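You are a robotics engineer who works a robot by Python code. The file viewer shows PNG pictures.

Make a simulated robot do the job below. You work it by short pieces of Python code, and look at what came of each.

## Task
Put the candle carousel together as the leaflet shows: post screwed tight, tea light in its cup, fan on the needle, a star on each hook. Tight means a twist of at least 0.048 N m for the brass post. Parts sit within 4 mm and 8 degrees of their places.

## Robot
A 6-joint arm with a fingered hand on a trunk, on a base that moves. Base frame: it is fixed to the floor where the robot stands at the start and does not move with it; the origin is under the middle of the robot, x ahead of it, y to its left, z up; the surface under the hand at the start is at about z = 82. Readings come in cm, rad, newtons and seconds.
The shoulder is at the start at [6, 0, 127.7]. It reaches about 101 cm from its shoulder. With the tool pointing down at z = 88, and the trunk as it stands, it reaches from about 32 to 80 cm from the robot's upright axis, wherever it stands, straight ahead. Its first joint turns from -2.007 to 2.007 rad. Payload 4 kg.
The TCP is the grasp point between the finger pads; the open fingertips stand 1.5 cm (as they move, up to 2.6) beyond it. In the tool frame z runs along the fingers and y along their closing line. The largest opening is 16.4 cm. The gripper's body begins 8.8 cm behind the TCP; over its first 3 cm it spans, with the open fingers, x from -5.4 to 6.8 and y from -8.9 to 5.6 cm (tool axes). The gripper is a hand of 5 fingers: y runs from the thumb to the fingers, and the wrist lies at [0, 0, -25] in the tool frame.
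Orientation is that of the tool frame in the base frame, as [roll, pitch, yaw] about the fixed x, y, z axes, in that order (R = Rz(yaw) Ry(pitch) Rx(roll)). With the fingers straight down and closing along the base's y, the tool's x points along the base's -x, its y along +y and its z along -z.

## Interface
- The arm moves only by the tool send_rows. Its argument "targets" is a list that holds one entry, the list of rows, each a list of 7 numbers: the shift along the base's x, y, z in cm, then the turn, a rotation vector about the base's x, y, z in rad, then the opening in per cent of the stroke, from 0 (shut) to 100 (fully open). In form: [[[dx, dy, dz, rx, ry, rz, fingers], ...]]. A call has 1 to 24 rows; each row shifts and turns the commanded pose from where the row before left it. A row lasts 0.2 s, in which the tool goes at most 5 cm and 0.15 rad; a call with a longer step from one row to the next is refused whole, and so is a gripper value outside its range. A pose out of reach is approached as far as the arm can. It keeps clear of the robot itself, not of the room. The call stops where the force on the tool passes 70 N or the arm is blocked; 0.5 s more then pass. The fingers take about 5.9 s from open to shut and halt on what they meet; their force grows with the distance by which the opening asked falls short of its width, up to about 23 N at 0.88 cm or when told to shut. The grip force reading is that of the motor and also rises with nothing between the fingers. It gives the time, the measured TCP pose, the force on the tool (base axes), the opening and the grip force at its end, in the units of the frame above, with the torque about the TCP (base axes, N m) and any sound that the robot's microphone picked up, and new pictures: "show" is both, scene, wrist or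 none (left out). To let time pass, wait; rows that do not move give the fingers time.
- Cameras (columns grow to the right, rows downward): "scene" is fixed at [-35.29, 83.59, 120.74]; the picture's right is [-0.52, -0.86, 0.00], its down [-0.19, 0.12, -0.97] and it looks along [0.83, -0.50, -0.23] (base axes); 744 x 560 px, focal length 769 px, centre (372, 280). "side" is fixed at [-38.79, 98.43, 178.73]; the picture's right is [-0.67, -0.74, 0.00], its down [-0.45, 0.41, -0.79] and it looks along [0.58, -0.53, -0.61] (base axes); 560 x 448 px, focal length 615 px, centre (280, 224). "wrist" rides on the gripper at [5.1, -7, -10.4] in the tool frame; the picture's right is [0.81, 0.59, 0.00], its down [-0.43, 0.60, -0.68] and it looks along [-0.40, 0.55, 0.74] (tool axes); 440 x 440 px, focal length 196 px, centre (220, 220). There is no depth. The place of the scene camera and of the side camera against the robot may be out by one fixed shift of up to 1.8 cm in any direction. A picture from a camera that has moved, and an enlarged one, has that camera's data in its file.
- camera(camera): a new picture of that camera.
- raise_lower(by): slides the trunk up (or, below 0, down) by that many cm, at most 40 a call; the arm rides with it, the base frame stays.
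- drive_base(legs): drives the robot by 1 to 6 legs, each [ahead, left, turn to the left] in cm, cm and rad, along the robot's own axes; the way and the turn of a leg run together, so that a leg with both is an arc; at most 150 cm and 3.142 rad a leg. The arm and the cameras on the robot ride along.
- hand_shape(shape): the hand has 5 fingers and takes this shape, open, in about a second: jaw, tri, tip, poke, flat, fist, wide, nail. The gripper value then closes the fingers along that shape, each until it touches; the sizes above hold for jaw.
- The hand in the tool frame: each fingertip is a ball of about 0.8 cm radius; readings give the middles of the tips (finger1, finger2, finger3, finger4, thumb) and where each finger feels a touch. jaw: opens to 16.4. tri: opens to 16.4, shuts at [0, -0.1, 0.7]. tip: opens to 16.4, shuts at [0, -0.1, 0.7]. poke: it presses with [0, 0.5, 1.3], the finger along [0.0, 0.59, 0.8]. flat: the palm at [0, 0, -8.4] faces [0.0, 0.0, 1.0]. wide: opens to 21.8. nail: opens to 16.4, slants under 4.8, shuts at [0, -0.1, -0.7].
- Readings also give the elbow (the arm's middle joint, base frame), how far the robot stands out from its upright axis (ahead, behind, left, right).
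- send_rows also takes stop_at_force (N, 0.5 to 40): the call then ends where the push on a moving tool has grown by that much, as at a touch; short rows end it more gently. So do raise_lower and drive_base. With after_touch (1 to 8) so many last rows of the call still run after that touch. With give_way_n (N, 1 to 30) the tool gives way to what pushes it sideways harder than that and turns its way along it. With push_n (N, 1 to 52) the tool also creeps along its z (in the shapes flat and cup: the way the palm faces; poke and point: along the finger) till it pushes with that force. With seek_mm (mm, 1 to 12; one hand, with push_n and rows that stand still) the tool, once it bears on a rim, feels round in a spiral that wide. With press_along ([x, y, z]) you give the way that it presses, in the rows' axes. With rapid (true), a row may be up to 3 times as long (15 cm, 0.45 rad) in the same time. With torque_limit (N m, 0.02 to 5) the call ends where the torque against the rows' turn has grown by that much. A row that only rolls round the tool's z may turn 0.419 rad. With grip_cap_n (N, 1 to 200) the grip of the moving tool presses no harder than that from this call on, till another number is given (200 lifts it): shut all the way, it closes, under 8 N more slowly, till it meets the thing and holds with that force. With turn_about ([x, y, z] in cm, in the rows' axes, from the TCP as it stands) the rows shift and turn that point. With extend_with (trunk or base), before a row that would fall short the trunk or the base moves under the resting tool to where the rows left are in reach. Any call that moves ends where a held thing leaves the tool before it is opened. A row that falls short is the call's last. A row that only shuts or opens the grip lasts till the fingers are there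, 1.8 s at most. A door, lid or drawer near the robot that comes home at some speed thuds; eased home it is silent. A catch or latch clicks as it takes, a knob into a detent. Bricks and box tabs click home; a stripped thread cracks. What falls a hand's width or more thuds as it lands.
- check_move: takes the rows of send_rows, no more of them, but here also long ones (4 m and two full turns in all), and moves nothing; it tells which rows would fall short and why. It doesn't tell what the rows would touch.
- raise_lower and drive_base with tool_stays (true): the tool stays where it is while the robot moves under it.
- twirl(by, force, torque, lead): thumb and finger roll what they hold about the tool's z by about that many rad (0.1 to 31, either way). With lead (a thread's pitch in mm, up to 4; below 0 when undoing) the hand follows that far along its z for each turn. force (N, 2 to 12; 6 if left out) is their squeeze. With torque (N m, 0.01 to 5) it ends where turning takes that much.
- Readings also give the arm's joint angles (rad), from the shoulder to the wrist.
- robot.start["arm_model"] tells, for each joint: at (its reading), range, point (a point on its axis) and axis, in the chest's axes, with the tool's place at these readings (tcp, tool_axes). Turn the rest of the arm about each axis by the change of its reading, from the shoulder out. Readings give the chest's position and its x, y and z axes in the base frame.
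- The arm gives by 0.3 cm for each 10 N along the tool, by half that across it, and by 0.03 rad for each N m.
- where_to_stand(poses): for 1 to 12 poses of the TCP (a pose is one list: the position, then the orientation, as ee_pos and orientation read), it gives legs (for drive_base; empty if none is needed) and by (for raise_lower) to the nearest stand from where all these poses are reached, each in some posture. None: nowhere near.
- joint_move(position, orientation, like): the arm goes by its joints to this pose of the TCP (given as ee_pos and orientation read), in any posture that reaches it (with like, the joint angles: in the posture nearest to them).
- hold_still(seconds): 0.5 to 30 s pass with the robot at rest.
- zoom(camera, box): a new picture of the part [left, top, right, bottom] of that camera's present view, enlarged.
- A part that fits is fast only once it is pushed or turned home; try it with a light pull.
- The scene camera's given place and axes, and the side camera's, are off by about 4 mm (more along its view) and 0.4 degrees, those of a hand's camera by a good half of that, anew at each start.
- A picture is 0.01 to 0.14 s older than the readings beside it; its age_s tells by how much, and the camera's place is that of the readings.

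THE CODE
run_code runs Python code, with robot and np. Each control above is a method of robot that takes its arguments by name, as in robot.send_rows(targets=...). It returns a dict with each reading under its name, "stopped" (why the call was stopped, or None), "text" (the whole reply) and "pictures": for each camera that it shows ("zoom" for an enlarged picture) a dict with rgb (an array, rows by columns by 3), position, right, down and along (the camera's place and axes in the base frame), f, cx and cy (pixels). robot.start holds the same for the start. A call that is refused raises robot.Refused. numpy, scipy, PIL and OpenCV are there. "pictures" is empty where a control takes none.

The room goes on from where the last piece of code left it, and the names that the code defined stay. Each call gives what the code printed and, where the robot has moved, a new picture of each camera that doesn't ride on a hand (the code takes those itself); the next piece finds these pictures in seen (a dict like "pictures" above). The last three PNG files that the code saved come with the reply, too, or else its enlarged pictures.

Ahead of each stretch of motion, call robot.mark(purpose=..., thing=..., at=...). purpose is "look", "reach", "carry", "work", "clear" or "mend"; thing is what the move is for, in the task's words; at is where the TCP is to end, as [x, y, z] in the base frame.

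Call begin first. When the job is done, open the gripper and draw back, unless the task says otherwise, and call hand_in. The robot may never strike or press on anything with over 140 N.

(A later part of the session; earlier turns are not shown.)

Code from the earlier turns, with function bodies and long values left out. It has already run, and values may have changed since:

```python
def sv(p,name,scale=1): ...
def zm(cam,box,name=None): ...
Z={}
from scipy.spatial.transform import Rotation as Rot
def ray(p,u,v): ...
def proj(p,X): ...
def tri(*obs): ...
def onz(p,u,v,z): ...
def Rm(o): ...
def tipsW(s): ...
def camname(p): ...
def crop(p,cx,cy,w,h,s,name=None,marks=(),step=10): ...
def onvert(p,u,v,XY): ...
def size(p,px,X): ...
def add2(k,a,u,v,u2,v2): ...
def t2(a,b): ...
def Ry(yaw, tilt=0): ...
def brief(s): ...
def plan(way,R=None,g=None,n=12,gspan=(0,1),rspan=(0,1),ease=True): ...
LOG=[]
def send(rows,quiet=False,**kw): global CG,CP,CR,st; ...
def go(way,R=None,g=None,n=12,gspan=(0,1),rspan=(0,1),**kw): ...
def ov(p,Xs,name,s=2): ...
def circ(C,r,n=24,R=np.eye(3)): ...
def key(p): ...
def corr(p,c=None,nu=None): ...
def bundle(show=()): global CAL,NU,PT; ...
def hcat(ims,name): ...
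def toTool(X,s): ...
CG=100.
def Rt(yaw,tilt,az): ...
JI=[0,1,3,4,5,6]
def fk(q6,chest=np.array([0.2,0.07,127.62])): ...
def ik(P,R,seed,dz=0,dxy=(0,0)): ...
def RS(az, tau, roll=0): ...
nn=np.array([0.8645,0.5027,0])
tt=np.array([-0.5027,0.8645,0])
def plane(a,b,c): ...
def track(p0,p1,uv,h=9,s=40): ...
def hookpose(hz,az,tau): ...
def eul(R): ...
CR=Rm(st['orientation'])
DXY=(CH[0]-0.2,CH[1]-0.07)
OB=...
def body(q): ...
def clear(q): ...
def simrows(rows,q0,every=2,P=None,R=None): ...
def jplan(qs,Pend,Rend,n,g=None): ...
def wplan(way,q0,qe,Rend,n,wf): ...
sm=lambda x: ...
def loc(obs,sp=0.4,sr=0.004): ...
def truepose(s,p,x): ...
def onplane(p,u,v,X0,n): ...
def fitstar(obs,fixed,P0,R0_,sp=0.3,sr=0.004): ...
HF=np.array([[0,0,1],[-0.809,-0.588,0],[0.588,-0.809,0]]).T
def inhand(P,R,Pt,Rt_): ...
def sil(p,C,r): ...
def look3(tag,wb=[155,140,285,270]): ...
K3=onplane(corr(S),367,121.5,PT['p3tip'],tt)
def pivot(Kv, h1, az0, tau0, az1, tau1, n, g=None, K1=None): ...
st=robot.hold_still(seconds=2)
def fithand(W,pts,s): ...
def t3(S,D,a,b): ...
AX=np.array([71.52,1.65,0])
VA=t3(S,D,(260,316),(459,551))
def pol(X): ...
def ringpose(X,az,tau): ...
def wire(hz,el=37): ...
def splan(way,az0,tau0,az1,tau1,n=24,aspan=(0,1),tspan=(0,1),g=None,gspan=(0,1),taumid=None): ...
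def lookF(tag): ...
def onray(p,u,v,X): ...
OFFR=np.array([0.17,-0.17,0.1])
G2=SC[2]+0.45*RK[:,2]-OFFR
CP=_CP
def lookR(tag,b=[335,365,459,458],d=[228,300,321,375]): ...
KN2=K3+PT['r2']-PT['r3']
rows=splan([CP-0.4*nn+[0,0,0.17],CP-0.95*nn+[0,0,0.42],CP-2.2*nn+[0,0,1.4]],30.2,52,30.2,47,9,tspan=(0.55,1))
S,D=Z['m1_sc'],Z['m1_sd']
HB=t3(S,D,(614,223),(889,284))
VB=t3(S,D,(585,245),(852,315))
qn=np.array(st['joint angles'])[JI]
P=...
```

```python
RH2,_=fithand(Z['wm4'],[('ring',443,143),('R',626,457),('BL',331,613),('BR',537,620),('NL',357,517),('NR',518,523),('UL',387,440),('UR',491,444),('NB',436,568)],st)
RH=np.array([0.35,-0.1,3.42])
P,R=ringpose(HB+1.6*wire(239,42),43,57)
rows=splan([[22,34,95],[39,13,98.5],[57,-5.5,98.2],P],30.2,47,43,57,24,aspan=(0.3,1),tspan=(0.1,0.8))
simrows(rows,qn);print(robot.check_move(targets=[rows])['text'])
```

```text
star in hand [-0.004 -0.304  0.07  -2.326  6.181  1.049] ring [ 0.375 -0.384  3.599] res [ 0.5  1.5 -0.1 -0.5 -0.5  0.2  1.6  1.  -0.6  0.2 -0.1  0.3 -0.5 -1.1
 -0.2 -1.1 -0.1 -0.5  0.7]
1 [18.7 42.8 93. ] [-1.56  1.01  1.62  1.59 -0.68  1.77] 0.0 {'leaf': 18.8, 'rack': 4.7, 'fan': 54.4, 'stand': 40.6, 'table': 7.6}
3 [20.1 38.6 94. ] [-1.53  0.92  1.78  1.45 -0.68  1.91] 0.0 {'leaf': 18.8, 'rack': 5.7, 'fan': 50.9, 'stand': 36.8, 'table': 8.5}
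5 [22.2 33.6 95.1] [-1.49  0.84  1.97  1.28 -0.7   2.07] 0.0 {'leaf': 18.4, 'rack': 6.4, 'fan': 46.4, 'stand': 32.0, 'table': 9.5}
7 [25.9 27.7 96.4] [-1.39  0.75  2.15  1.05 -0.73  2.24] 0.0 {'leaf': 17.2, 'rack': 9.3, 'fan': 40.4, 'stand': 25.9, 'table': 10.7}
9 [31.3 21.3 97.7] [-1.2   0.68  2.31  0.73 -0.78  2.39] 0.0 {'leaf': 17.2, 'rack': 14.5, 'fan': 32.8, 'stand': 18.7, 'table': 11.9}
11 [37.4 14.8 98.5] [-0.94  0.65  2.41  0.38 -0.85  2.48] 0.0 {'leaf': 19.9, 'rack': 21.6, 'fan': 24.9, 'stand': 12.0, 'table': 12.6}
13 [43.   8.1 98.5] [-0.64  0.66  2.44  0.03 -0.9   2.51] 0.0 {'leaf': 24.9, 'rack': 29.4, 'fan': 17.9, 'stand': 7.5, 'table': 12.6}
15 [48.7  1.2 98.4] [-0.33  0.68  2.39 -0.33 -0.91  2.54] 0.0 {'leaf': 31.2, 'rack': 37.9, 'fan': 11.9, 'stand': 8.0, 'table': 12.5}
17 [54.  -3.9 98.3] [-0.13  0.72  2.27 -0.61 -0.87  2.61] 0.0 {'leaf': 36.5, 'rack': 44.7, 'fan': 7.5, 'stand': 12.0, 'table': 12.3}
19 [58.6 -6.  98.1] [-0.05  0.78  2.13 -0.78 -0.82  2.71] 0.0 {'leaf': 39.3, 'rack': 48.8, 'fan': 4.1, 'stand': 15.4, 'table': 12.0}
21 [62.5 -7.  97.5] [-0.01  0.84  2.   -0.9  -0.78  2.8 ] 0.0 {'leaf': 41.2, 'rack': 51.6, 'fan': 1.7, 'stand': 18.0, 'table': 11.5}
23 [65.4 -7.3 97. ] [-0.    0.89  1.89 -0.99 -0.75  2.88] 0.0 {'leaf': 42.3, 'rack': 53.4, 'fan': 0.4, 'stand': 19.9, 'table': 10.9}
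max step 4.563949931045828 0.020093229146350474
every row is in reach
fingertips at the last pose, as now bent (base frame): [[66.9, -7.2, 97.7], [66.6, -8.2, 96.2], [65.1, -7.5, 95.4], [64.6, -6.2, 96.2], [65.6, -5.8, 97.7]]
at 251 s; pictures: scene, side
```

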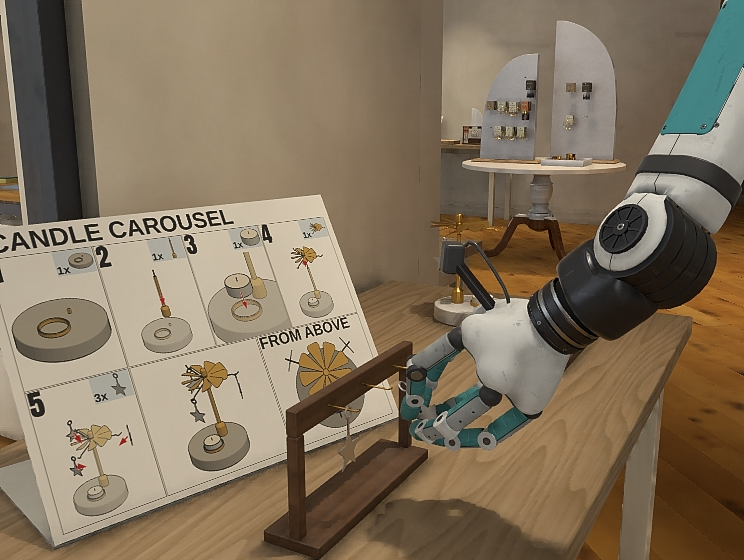

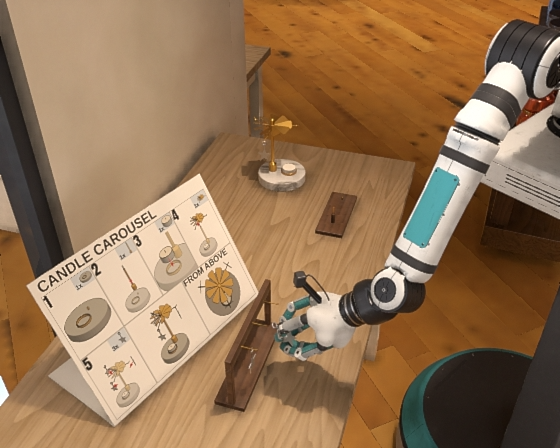

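```python
OB['deck']=np.array([[x_,y_,z_] for z_ in (109,113,117) for x_,y_ in [(12.8,y) for y in np.arange(-43,1,2.)]+[(x,0.3) for x in np.arange(-20,13.1,1.5)]])
rows=splan([[23,35,95],[43,17,98.5],[58,-4,98.2],P],30.2,47,43,57,24,aspan=(0.45,1),tspan=(0.1,0.9))
simrows(rows,qn)
q=qn;Pp=CP.copy();Rp=CR.copy();mins={}
for r in rows[:-3]:
    Pp=Pp+r[:3];Rp=Rot.from_rotvec(r[3:6]).as_matrix()@Rp;q,e,_=ik(Pp,Rp,q,0,DXY)
    for k,v in clear(q).items(): mins[k]=min(mins.get(k,99),v)
print(mins)
if min(mins.values())>2 and mins['deck']>4:
    robot.mark(purpose='carry',thing='star',at=ringpose(VB,43,57)[0].tolist())
    send(rows)
    def lookG(tag):
        Z[tag+'_sc']=zm('scene',[430,190,554,283],'a.png')
        Z[tag+'_sd']=zm('side',[245,90,338,165]);sv(Z[tag+'_sd'],'b.png',2)
        Z['w'+tag]=zm('wrist',[155,115,285,245]);sv(Z['w'+tag],'c.png',2)
    lookG('m5');ov(Z['wm5'],[HB,VB],'c.png')
```

```text
1 [19.  42.9 93.1] [-1.55  1.01  1.61  1.59 -0.67  1.77] 0.0 {'leaf': 18.5, 'rack': 4.4, 'fan': 54.3, 'stand': 40.6, 'deck': 19.6, 'table': 7.6}
3 [20.7 39.  94.1] [-1.52  0.93  1.77  1.45 -0.67  1.89] 0.0 {'leaf': 18.2, 'rack': 4.9, 'fan': 50.6, 'stand': 36.7, 'deck': 18.1, 'table': 8.5}
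5 [23.4 34.4 95.1] [-1.46  0.85  1.93  1.28 -0.68  2.04] 0.0 {'leaf': 17.2, 'rack': 5.0, 'fan': 45.9, 'stand': 31.9, 'deck': 15.3, 'table': 9.6}
7 [28.1 29.5 96.4] [-1.35  0.77  2.08  1.06 -0.69  2.18] 0.0 {'leaf': 14.8, 'rack': 6.9, 'fan': 39.3, 'stand': 25.7, 'deck': 11.9, 'table': 10.8}
9 [34.7 24.3 97.7] [-1.16  0.71  2.19  0.79 -0.7   2.29] 0.0 {'leaf': 13.1, 'rack': 11.7, 'fan': 31.1, 'stand': 18.8, 'deck': 7.8, 'table': 12.0}
11 [41.4 18.7 98.5] [-0.93  0.68  2.25  0.48 -0.72  2.39] 0.0 {'leaf': 15.1, 'rack': 18.9, 'fan': 22.7, 'stand': 12.4, 'deck': 7.3, 'table': 12.7}
13 [46.6 12.  98.5] [-0.69  0.68  2.29  0.14 -0.76  2.48] 0.0 {'leaf': 20.4, 'rack': 27.0, 'fan': 15.3, 'stand': 7.7, 'deck': 10.2, 'table': 12.7}
15 [51.2  4.5 98.4] [-0.42  0.69  2.3  -0.21 -0.8   2.55] 0.0 {'leaf': 27.8, 'rack': 35.8, 'fan': 9.5, 'stand': 7.4, 'deck': 14.9, 'table': 12.5}
17 [55.3 -1.5 98.3] [-0.2   0.73  2.23 -0.52 -0.81  2.62] 0.0 {'leaf': 34.2, 'rack': 43.1, 'fan': 5.7, 'stand': 11.2, 'deck': 19.0, 'table': 12.3}
19 [59.2 -4.8 98.1] [-0.09  0.78  2.12 -0.73 -0.79  2.71] 0.0 {'leaf': 38.2, 'rack': 48.0, 'fan': 3.0, 'stand': 14.9, 'deck': 22.2, 'table': 12.1}
21 [62.7 -6.5 97.5] [-0.03  0.84  1.99 -0.88 -0.77  2.8 ] 0.0 {'leaf': 40.7, 'rack': 51.3, 'fan': 1.2, 'stand': 17.9, 'deck': 24.9, 'table': 11.5}
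23 [65.4 -7.3 97. ] [-0.    0.89  1.89 -0.99 -0.75  2.88] 0.0 {'leaf': 42.3, 'rack': 53.4, 'fan': 0.4, 'stand': 19.9, 'deck': 26.5, 'table': 10.9}
max step 4.44973835623118 0.023104068643537583
{'leaf': 13.1, 'rack': 4.1, 'fan': 2.1, 'stand': 6.8, 'deck': 7.0, 'table': 7.1}
{'stopped': None, 'time_s': 257.0, 'ee_pos': [65.4, -7.41, 96.95], 'orientation': [-2.252, -0.52, -0.444], 'contact_force': [1.5, -0.9, 0.1], 'wrist_torque': [0.01, 0.02, -0.01], 'opening': 1.4, 'grip_force': 0.1, 'fingertips': [[1.5, -0.47, 0.72], [0.84, 1.25, 0.75], [-0.89, 1.26, 0.64], [-1.39, -0.4, 0.7], [-0.03, -1.62, 0.71]], 'joint angles': [-0.002, 0.883, 0.0, 1.895, -0.976, -0.756, 2.864]}
  > joints allow a turn about the tool's z of: [0.0, -5.76]
cmd [65.394 -7.31  96.978] err [ 0.006 -0.1   -0.028] [-0.006 -0.002 -0.003]
at 257 s; pictures: scene, side, a.png, b.png, c.png
```

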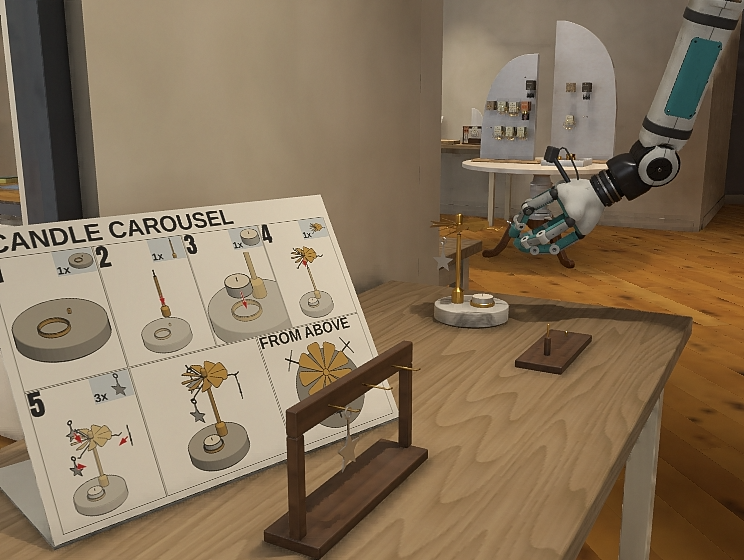

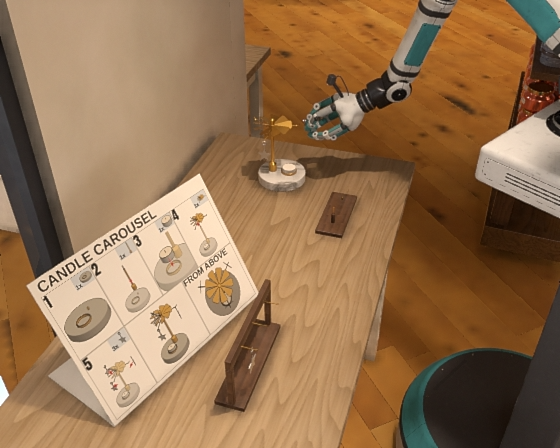

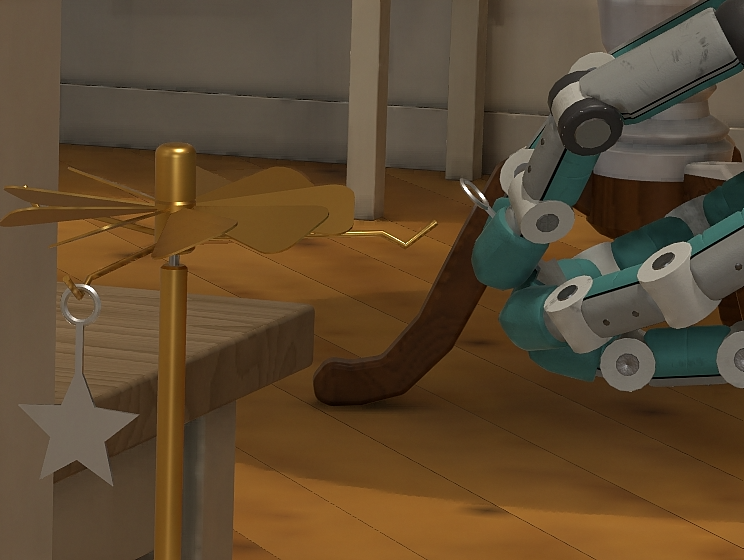

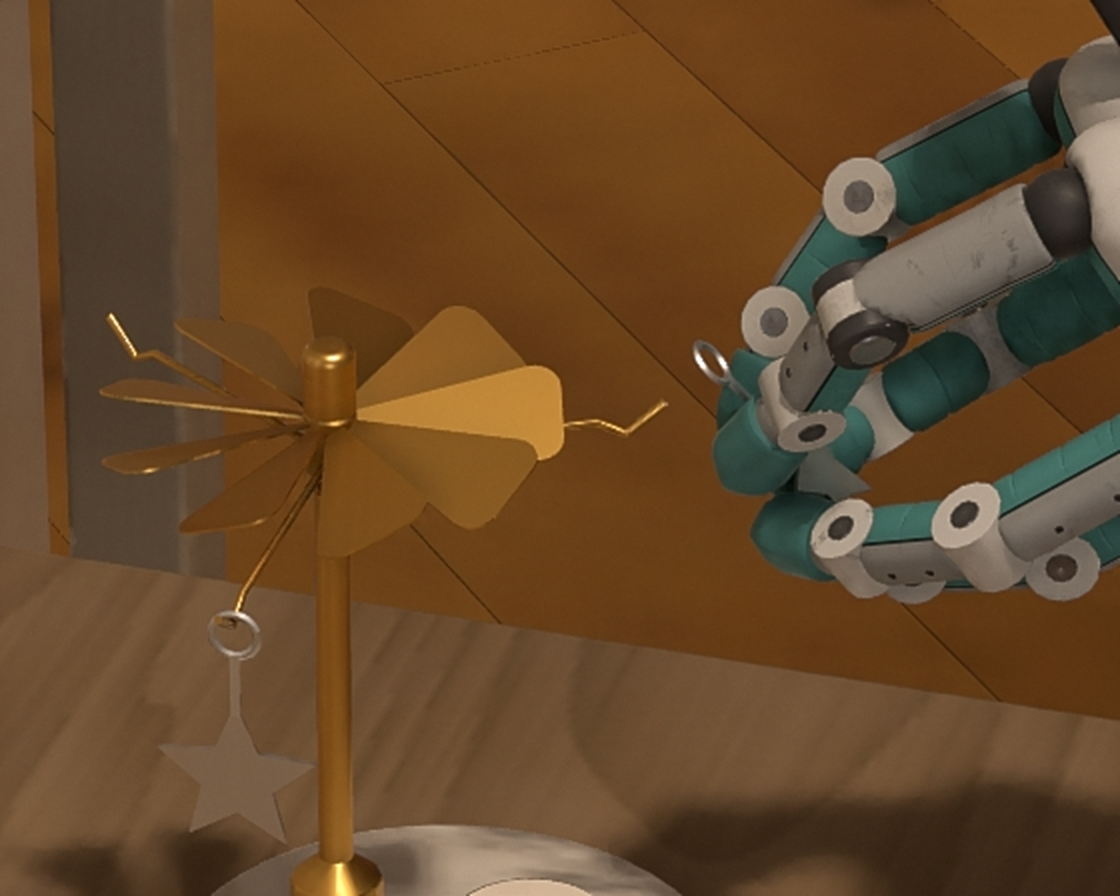

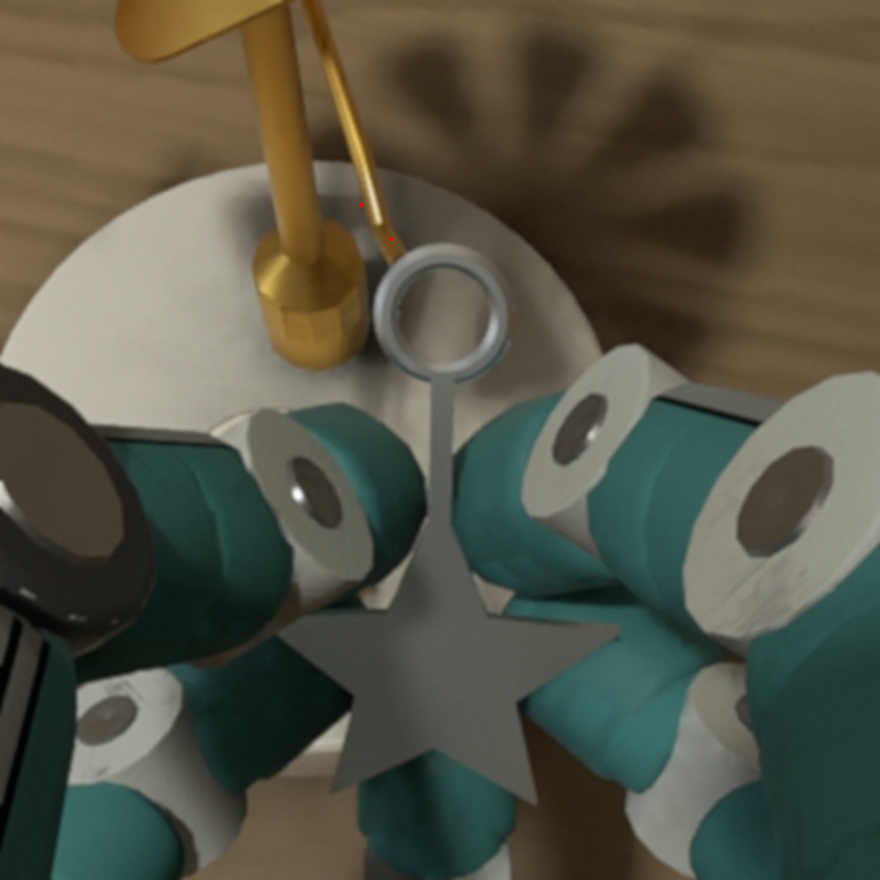

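```python
lookF('m6')
S,D,W=Z['m6_sc'],Z['m6_sd'],Z['wm6']
ring=t3(S,D,(475,195),(711,361));tip=t3(S,D,(435,223),(665,403));V=t3(S,D,(406,245),(626,433))
print(ring,tip,V,tip-ring,pol(ring),pol(tip),pol(V))
rw=onray(W,441.5,313,ring);tw=onray(W,405,262,tip);vw=onray(W,380,227,V)
print(rw,tw,vw,tw-rw)
rh,Rr=fithand(W,[('R',622,631),('BL',329,794),('BR',539,807),('NL',354,695),('NR',517,703),('UL',387,613),('UR',490,616),('NB',436,749),('ring',441.5,313)],st)
print(np.array(st['ee_pos'])+Rm(st['orientation'])@HF@rh, CP+CR@HF@rh)
print(st['ee_pos'],CP)
```

```text
[ 65.432   2.363 100.277] [65.735  3.482 99.545] [66.153  4.205 98.923] [ 0.304  1.118 -0.732] (np.float64(6.13), np.float64(173.3), np.float64(100.28)) (np.float64(6.07), np.float64(162.4), np.float64(99.54)) (np.float64(5.94), np.float64(154.5), np.float64(98.92))
[67.645 -5.555 98.037] [68.261 -4.449 97.031] [68.749 -3.566 96.24 ] [ 0.616  1.106 -1.006]
star in hand [-0.369 -0.12  -0.221 -3.467 10.283  0.417] ring [ 0.262 -0.184  3.272] res [ 1.5  0.5 -0.4  0.9  0.7 -0.2  0.2 -0.2  0.  -0.3 -1.2 -0.6 -0.4  0.2
 -0.6 -0.8  0.1  0.1 -2.2]
[66.988 -6.17  99.549] [66.984 -6.08  99.581]
[65.4, -7.41, 96.95] [65.394 -7.31  96.978]
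at 257 s; pictures: a.png, b.png, c.png
```

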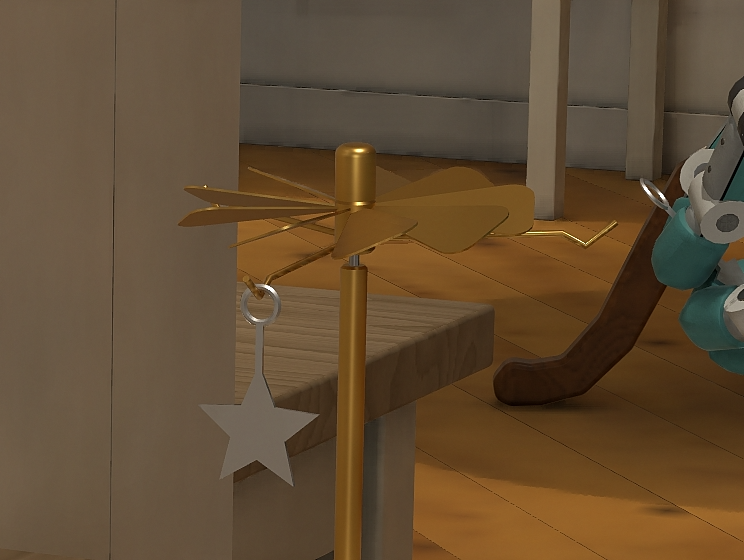

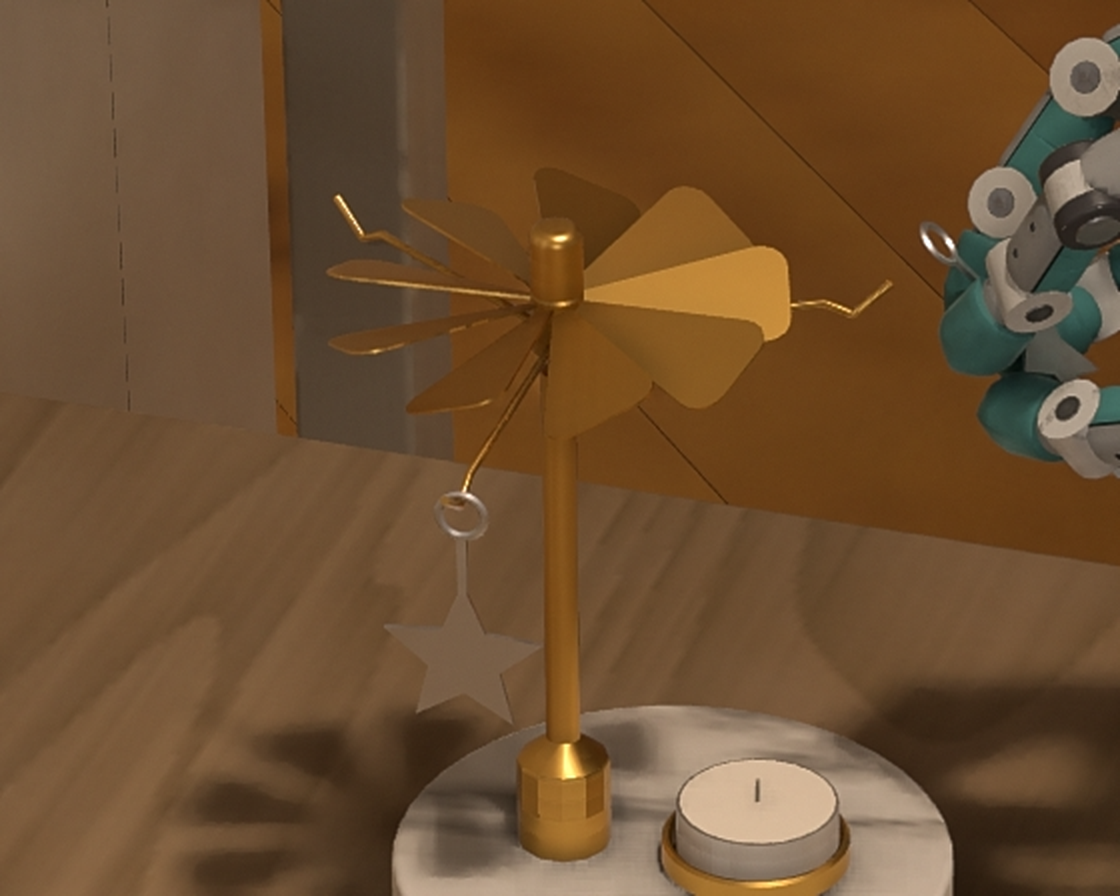

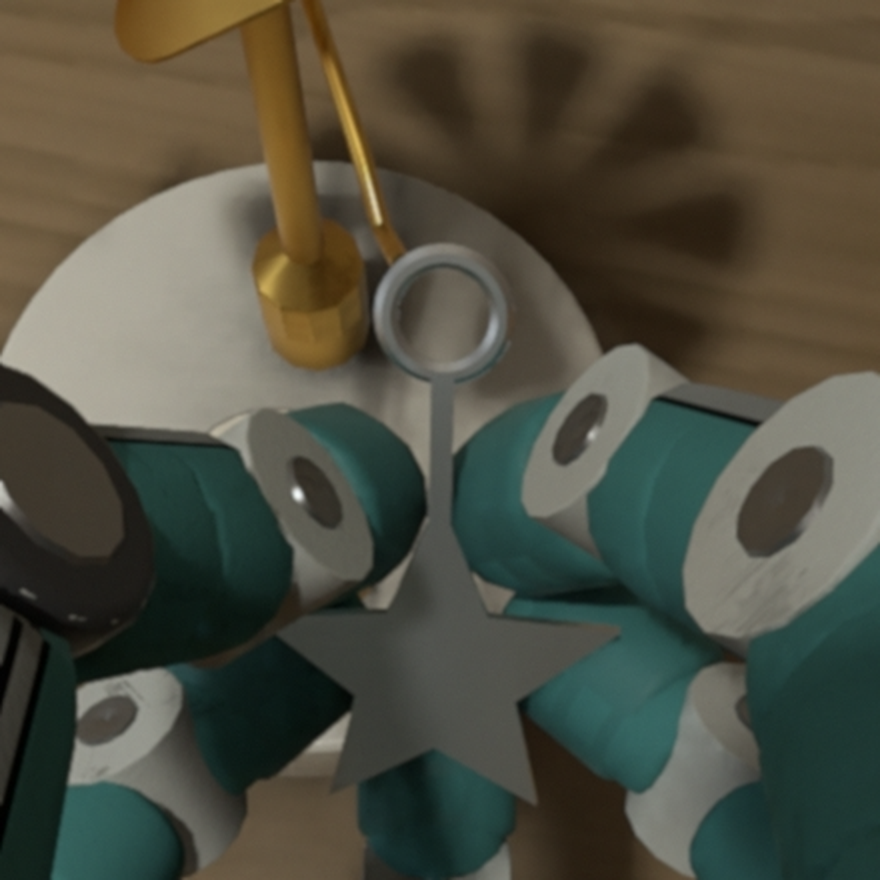

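```python
S,D=Z['m5_sc'],Z['m5_sd']
ring=t3(S,D,(475,195),(711,361));tip=t3(S,D,(435,223),(665,403));V=t3(S,D,(406,245),(626,433))
print(ring,tip,V,tip-ring,pol(ring),pol(tip),pol(V))
rw=onray(W,441.5,313,ring);tw=onray(W,405,262,tip);vw=onray(W,380,227,V)
print(rw,tw,vw,tw-rw)
for name,a,b,c in [('ring',(475,195),(711,361),(441.5,313)),('tip',(435,223),(665,403),(405,262)),('V',(406,245),(626,433),(380,227))]:
    print(name,tri((corr(S),*a),(corr(D),b[0]/2,b[1]/2),(corr(W,None,{}),c[0]/2,c[1]/2)))
print(wire(239), CR@HF@Rr[:,0])
```

```text
[67.297 -6.093 99.355] [67.622 -4.932 98.589] [68.065 -4.192 97.938] [ 0.325  1.162 -0.766] (np.float64(8.82), np.float64(241.4), np.float64(99.36)) (np.float64(7.65), np.float64(239.4), np.float64(98.59)) (np.float64(6.79), np.float64(239.4), np.float64(97.94))
[67.103 -6.06  99.285] [67.605 -5.122 98.494] [68.018 -4.361 97.833] [ 0.502  0.938 -0.791]
ring (array([67.165, -6.029, 99.371]), array([0.031, 0.075, 0.103]))
tip (array([67.686, -5.049, 98.516]), array([0.09 , 0.015, 0.104]))
V (array([68.103, -4.289, 97.871]), array([0.07 , 0.048, 0.113]))
[-0.411 -0.685  0.602] [ 0.572  0.452 -0.685]
at 257 s; pictures: none, as the robot has not moved
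```

```python
q=corr(W,None,{})
t2=vw+1.08*wire(239.4)
print(proj(q,t2)*2,t2-rw)
d=np.array([0.47,1.0,-0.82])
robot.mark(purpose='carry',thing='star 2 onto its hook',at=list(map(float,CP+d-0.95*wire(239))))
go([CP+d+0.15*wire(239)],None,None,n=5)
lookG('m7')
```

```text
[401.756 263.208] [ 0.476  0.957 -0.802]
{'stopped': None, 'time_s': 258.4, 'ee_pos': [65.75, -6.57, 96.2], 'orientation': [-2.252, -0.52, -0.445], 'contact_force': [-0.2, 0.0, -0.8], 'wrist_torque': [0.0, 0.02, -0.02], 'opening': 1.4, 'grip_force': 0.1, 'fingertips': [[1.5, -0.47, 0.72], [0.84, 1.25, 0.75], [-0.89, 1.26, 0.64], [-1.39, -0.4, 0.7], [-0.03, -1.62, 0.71]], 'joint angles': [-0.019, 0.904, 0.0, 1.874, -0.953, -0.75, 2.859]}
  > joints allow a turn about the tool's z of: [0.0, -5.76]
cmd [65.802 -6.412 96.249] err [-0.052 -0.158 -0.049] [-0.006 -0.002 -0.004]
at 258 s; pictures: scene, side, a.png, b.png, c.png
```

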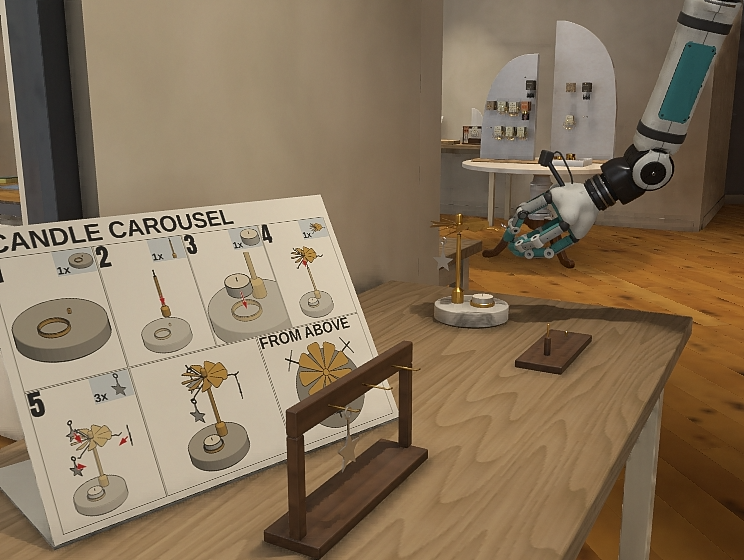

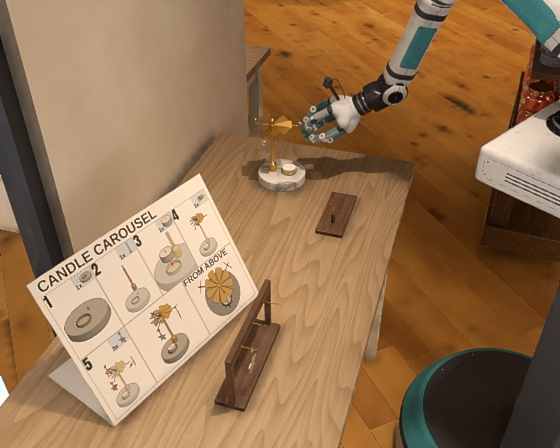

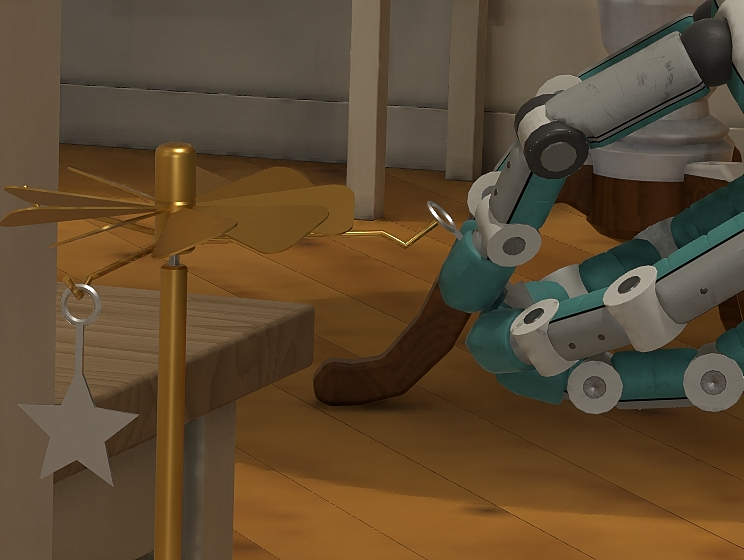

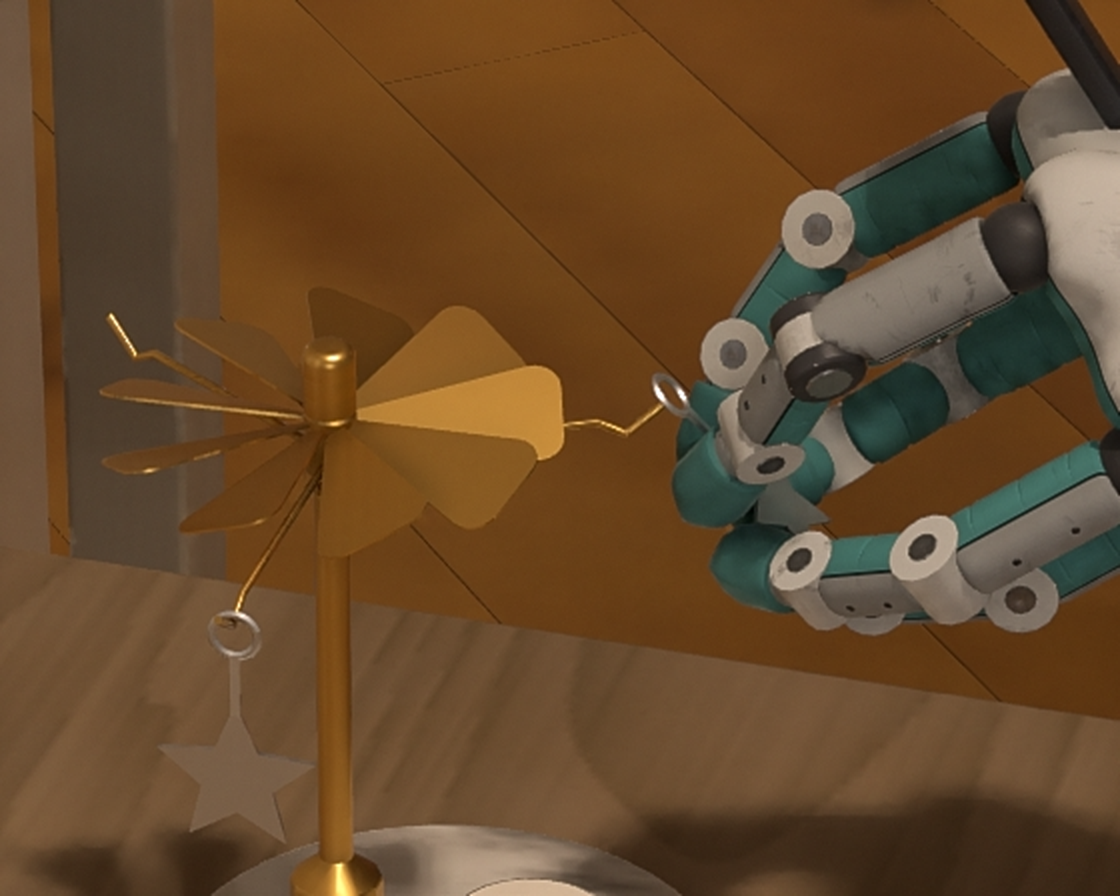

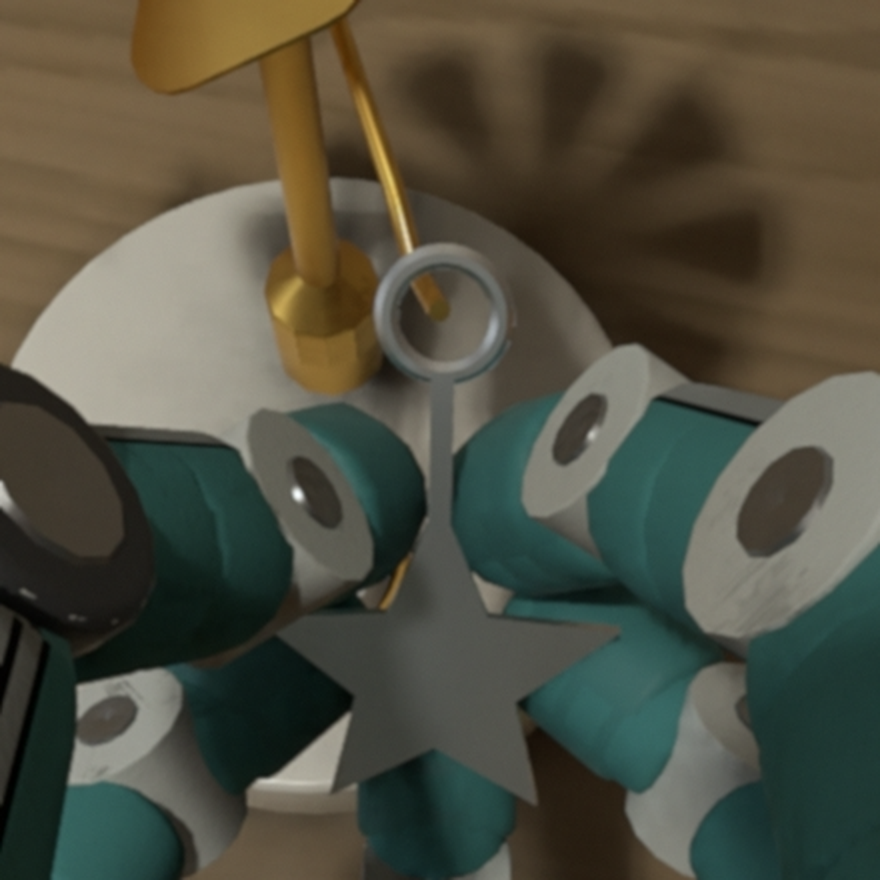

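```python
go([CP-1.1*wire(239)],None,None,n=5)
lookG('m8')
```

```text
{'stopped': None, 'time_s': 259.8, 'ee_pos': [66.23, -5.74, 95.7], 'orientation': [-2.25, -0.52, -0.445], 'contact_force': [0.5, -0.3, 0.0], 'wrist_torque': [-0.01, 0.01, -0.01], 'opening': 1.4, 'grip_force': 0.1, 'fingertips': [[1.5, -0.47, 0.72], [0.84, 1.25, 0.75], [-0.89, 1.26, 0.64], [-1.39, -0.4, 0.7], [-0.03, -1.62, 0.71]], 'joint angles': [-0.037, 0.925, 0.0, 1.852, -0.937, -0.745, 2.855]}
  > joints allow a turn about the tool's z of: [0.0, -5.76]
cmd [66.255 -5.659 95.587] err [-0.025 -0.081  0.113] [-0.004 -0.003 -0.003]
at 260 s; pictures: scene, side, a.png, b.png, c.png
```

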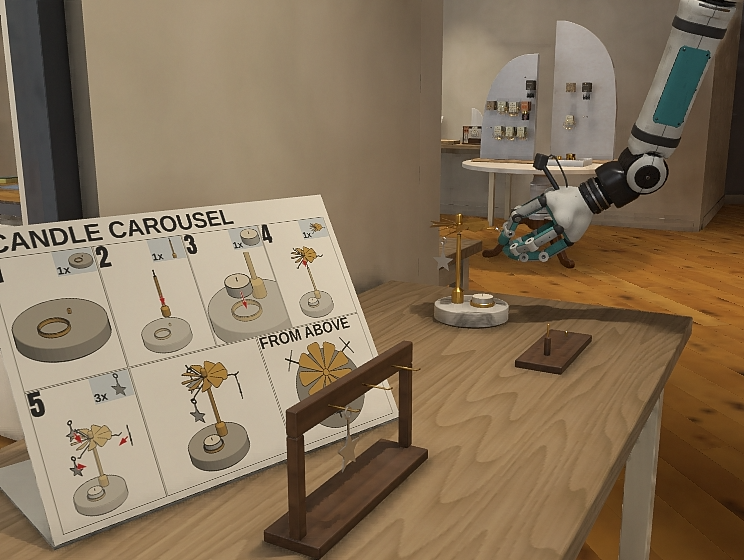

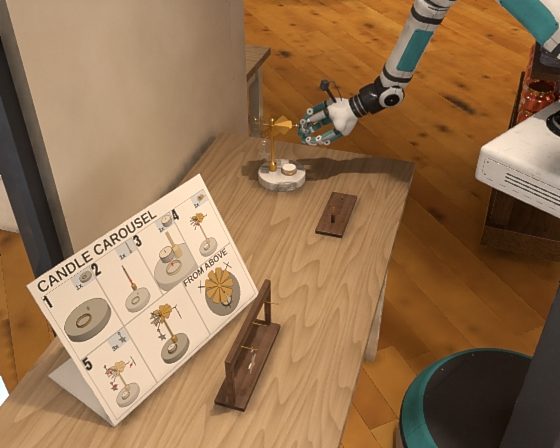

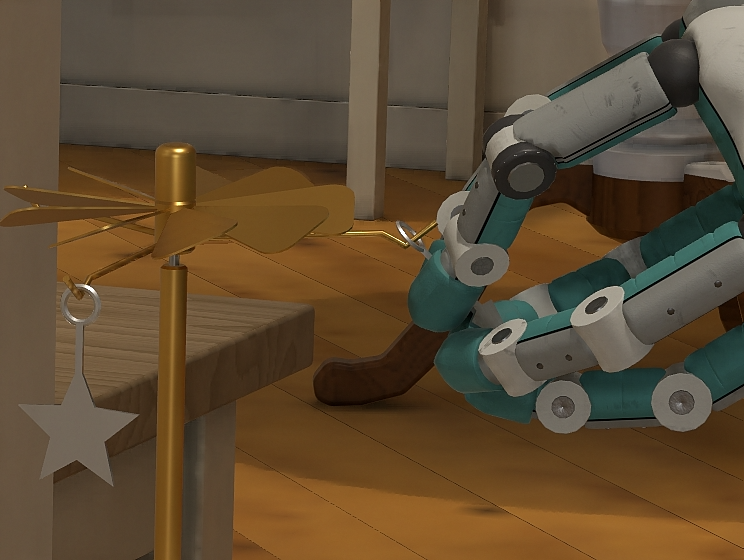

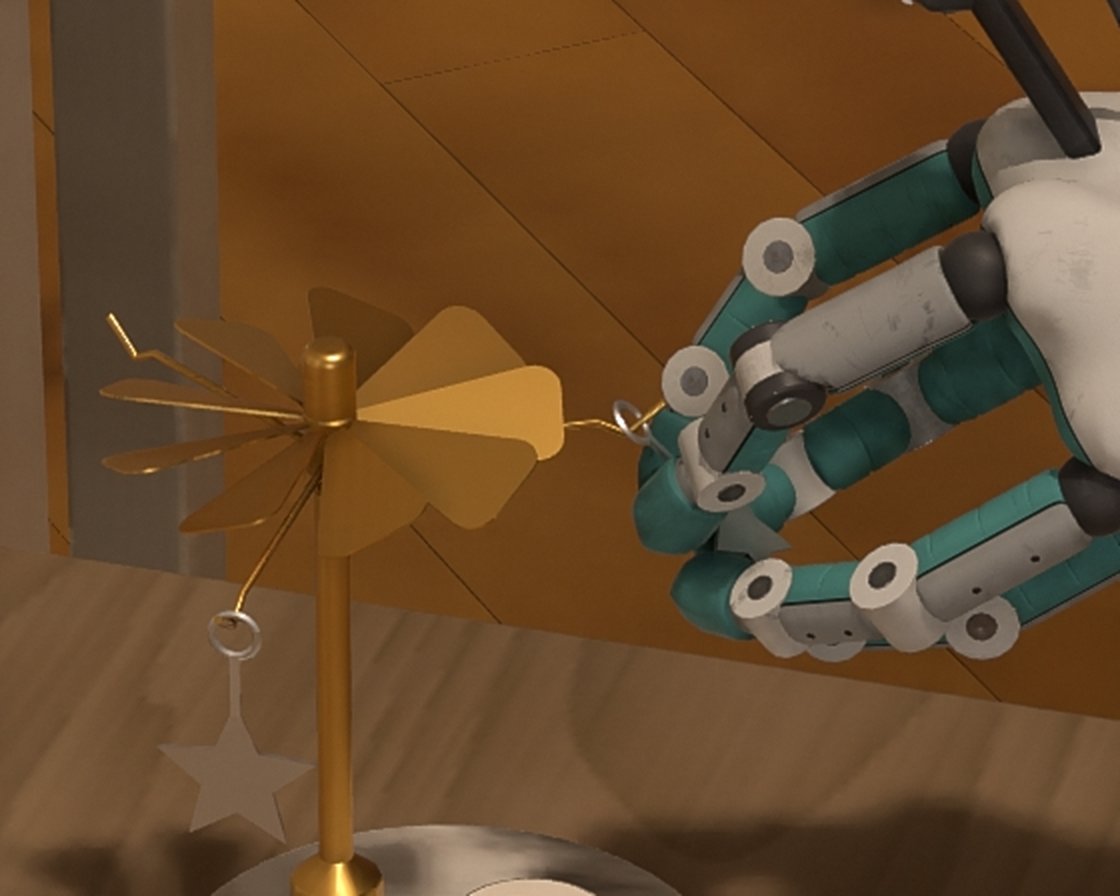

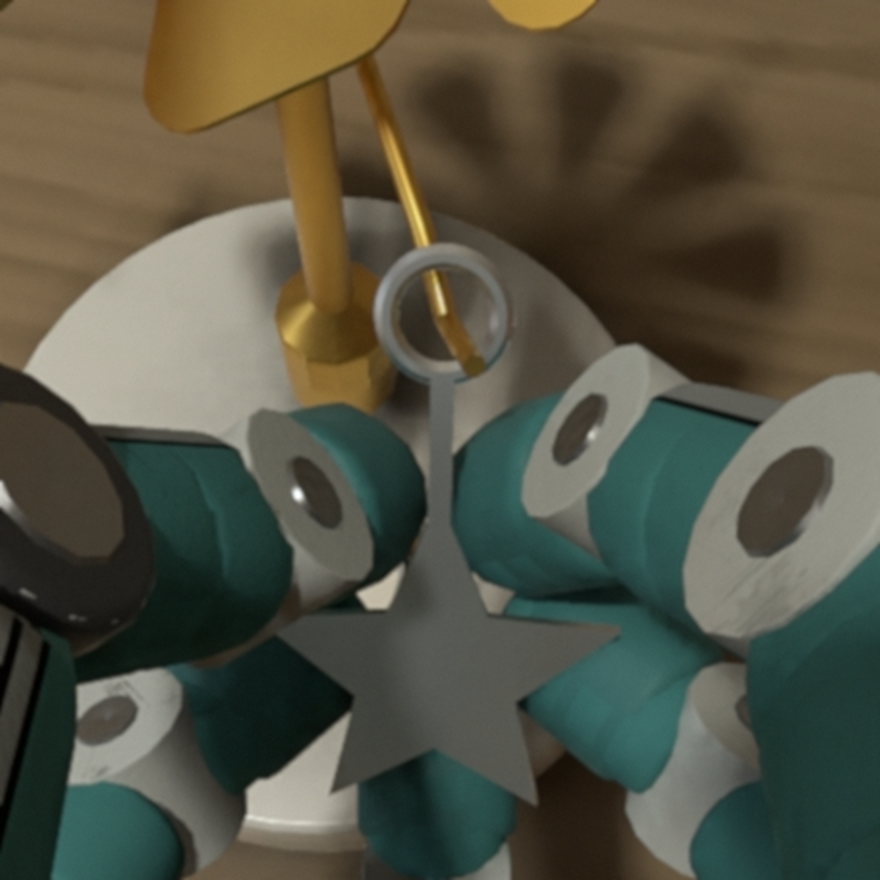

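```python
for i,l in enumerate(LOG[-22:]):
    R=Rm(l['orientation']);z=R[:,2]
    X=np.array(l['ee_pos'])+R@HF@rh
    print(i,l['time_s'],l['ee_pos'],round(np.degrees(np.arctan2(z[1],z[0])),1),round(np.degrees(np.arccos(-z[2])),1),l['opening'],[float(v) for v in pol(np.r_[X])])
print(pol(CP+CR@HF@rh),AX,pol(VA),pol(VB))
W=Z['wm8'];print(pol(onray(W,443,318,VB)))
```

```text
0 195.3 [22.36, 41.15, 90.52] 29.9 85.0 3.28 [62.71, 140.8, 93.76]
1 197.1 [24.9, 42.85, 90.02] 29.9 85.0 3.28 [61.88, 138.1, 93.26]
2 199.5 [24.89, 42.85, 90.03] 29.9 85.0 0.09 [61.89, 138.1, 93.27]
3 201.9 [24.89, 42.85, 90.03] 29.9 85.0 3.31 [61.89, 138.1, 93.27]
4 206.0 [23.92, 42.51, 90.1] 15.5 85.4 1.99 [62.29, 139.0, 93.34]
5 206.9 [23.92, 42.51, 90.12] 15.5 85.4 1.92 [62.29, 139.0, 93.36]
6 211.8 [23.92, 42.51, 90.1] 15.5 85.4 3.34 [62.29, 139.0, 93.34]
7 215.2 [25.11, 42.75, 90.19] 15.5 85.4 1.64 [61.55, 138.2, 93.43]
8 218.6 [23.04, 41.75, 90.82] 25.9 52.2 1.37 [61.87, 138.6, 93.25]
9 222.5 [21.4, 40.9, 92.52] 25.6 45.1 1.37 [62.43, 140.0, 94.65]
10 228.5 [65.71, 10.94, 96.99] -48.2 57.2 1.37 [8.97, 121.0, 99.6]
11 229.7 [66.16, 10.23, 95.85] -48.2 57.2 1.37 [8.13, 120.8, 98.46]
12 231.0 [66.59, 9.36, 95.24] -48.5 57.1 1.37 [7.16, 121.4, 97.85]
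13 234.9 [67.93, 7.88, 93.83] -43.1 75.1 3.65 [6.09, 118.6, 96.93]
14 236.3 [65.59, 9.91, 93.72] -43.1 75.1 3.7 [9.06, 125.5, 96.82]
15 242.1 [19.02, 46.48, 90.76] 30.2 80.2 3.46 [68.6, 138.9, 93.94]
16 246.6 [22.65, 48.46, 90.07] 30.1 80.1 1.45 [67.27, 135.6, 93.25]
17 249.1 [19.82, 46.95, 91.07] 30.2 52.1 1.4 [67.89, 137.0, 93.49]
18 251.1 [17.95, 45.67, 92.13] 30.3 47.4 1.4 [68.37, 138.7, 94.36]
19 257.0 [65.4, -7.41, 96.95] 42.6 56.9 1.4 [9.04, 239.9, 99.55]
20 258.4 [65.75, -6.57, 96.2] 42.6 56.9 1.4 [8.14, 239.1, 98.8]
21 259.8 [66.23, -5.74, 95.7] 42.6 57.0 1.4 [7.18, 239.0, 98.3]
(np.float64(7.1), np.float64(238.8), np.float64(98.19)) [71.52  1.65  0.  ] (np.float64(6.56), np.float64(119.0), np.float64(97.77)) (np.float64(6.74), np.float64(238.7), np.float64(97.95))
(np.float64(6.97), np.float64(240.3), np.float64(97.86))
at 260 s; pictures: none, as the robot has not moved
```

```python
def arc(h0,h1,n,r=7.1,z=98.17,f=lambda t:sm(t)):
    P=CP.copy();R=CR.copy();rows=[]
    for i in range(1,n+1):
        h=h0+(h1-h0)*f(i/n);az=43+(h-238.8)*(88/119.8)
        Rn=RS(az,57);X=np.array([AX[0]+r*np.cos(np.radians(h)),AX[1]+r*np.sin(np.radians(h)),z]);Pn=X-Rn@HF@rh
        rows.append([*map(float,Pn-P),*map(float,Rot.from_matrix(Rn@R.T).as_rotvec()),float(CG)]);P,R=Pn,Rn
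    return rows,P
rows,P=arc(238.8,119,24)
qn=np.array(st['joint angles'])[JI];simrows(rows,qn)
print(robot.check_move(targets=[rows])['text'][:400])
robot.mark(purpose='work',thing='fan (lead it round by the star on its hook)',at=list(map(float,P)))
rows,_=arc(238.8,230,5);send(rows)
lookG('m9')
```

```text
1 [65.5 -5.1 95.6] [-0.07  0.91  1.9  -0.78 -0.74  2.79] 0.0 {'leaf': 40.0, 'rack': 51.3, 'fan': -1.3, 'stand': 18.0, 'deck': 25.8, 'table': 9.5}
3 [64.7 -4.2 95.6] [-0.14  0.89  1.96 -0.55 -0.74  2.69] 0.0 {'leaf': 38.6, 'rack': 49.7, 'fan': -1.1, 'stand': 16.6, 'deck': 24.7, 'table': 9.5}
5 [63.8 -3.1 95.6] [-0.22  0.88  2.01 -0.27 -0.74  2.59] 0.0 {'leaf': 36.8, 'rack': 47.8, 'fan': -1.2, 'stand': 15.0, 'deck': 23.1, 'table': 9.5}
7 [63.  -1.6 95.6] [-0.33  0.87  2.02  0.04 -0.75  2.5 ] 0.0 {'leaf': 34.7, 'rack': 44.5, 'fan': -1.2, 'stand': 13.2, 'deck': 21.5, 'table': 9.5}
9 [62.5  0.2 95.6] [-0.44  0.88  2.    0.38 -0.75  2.4 ] 0.0 {'leaf': 32.3, 'rack': 39.7, 'fan': -1.1, 'stand': 11.5, 'deck': 20.3, 'table': 9.5}
11 [62.4  2.  95.6] [-0.55  0.9   1.93  0.72 -0.75  2.27] 0.0 {'leaf': 29.2, 'rack': 34.9, 'fan': -1.2, 'stand': 10.5, 'deck': 19.4, 'table': 9.5}
13 [62.7  3.8 95.6] [-0.63  0.94  1.82  1.06 -0.77  2.12] 0.0 {'leaf': 24.6, 'rack': 30.5, 'fan': -1.2, 'stand': 10.5, 'deck': 19.6, 'table': 9.5}
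15 [63.3  5.5 95.6] [-0.69  1.    1.67  1.37 -0.82  1.96] 0.0 {'leaf': 19.7, 'rack': 27.0, 'fan': -1.1, 'stand': 11.3, 'deck': 20.3, 'table': 9.5}
17 [64.1  7.  95.6] [-0.72  1.07  1.51  1.61 -0.9   1.82] 0.0 {'leaf': 15.3, 'rack': 24.6, 'fan': -1.2, 'stand': 12.7, 'deck': 21.1, 'table': 9.5}
19 [65.1  8.1 95.6] [-0.74  1.15  1.33  1.79 -0.99  1.71] 0.0 {'leaf': 11.5, 'rack': 23.3, 'fan': -1.3, 'stand': 14.3, 'deck': 21.4, 'table': 9.5}
21 [66.   8.9 95.6] [-0.74  1.23  1.15  1.92 -1.09  1.63] 0.0 {'leaf': 8.6, 'rack': 23.0, 'fan': -1.3, 'stand': 15.8, 'deck': 21.8, 'table': 9.5}
23 [66.8  9.4 95.6] [-0.74  1.3   1.    2.   -1.17  1.57] 0.0 {'leaf': 6.8, 'rack': 23.3, 'fan': -1.3, 'stand': 16.8, 'deck': 22.0, 'table': 9.5}
max step 0.93191797679672 0.07988315424781943
every row is in reach
fingertips at the last pose, as now bent (base frame): [[66.9, 7.7, 96.3], [65.9, 8.0, 94.9], [66.5, 9.5, 94.0], [67.9, 10.0, 94.8], [68.2, 9.1, 96.3]]
{'stopped': None, 'time_s': 261.1, 'ee_pos': [65.27, -4.87, 95.72], 'orientation': [-2.249, -0.516, -0.556], 'contact_force': [-0.8, 0.5, -0.1], 'wrist_torque': [0.0, 0.04, 0.01], 'opening': 1.4, 'grip_force': 0.0, 'fingertips': [[1.5, -0.47, 0.72], [0.84, 1.25, 0.75], [-0.89, 1.26, 0.64], [-1.39, -0.4, 0.7], [-0.03, -1.62, 0.71]], 'joint angles': [-0.093, 0.901, 0.0, 1.923, -0.702, -0.735, 2.754]}
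  > joints allow a turn about the tool's z of: [0.175, -5.76]
cmd [65.238 -4.832 95.568] err [ 0.032 -0.038  0.152] [-0.002  0.    -0.001]
at 261 s; pictures: scene, side, a.png, b.png, c.png
```

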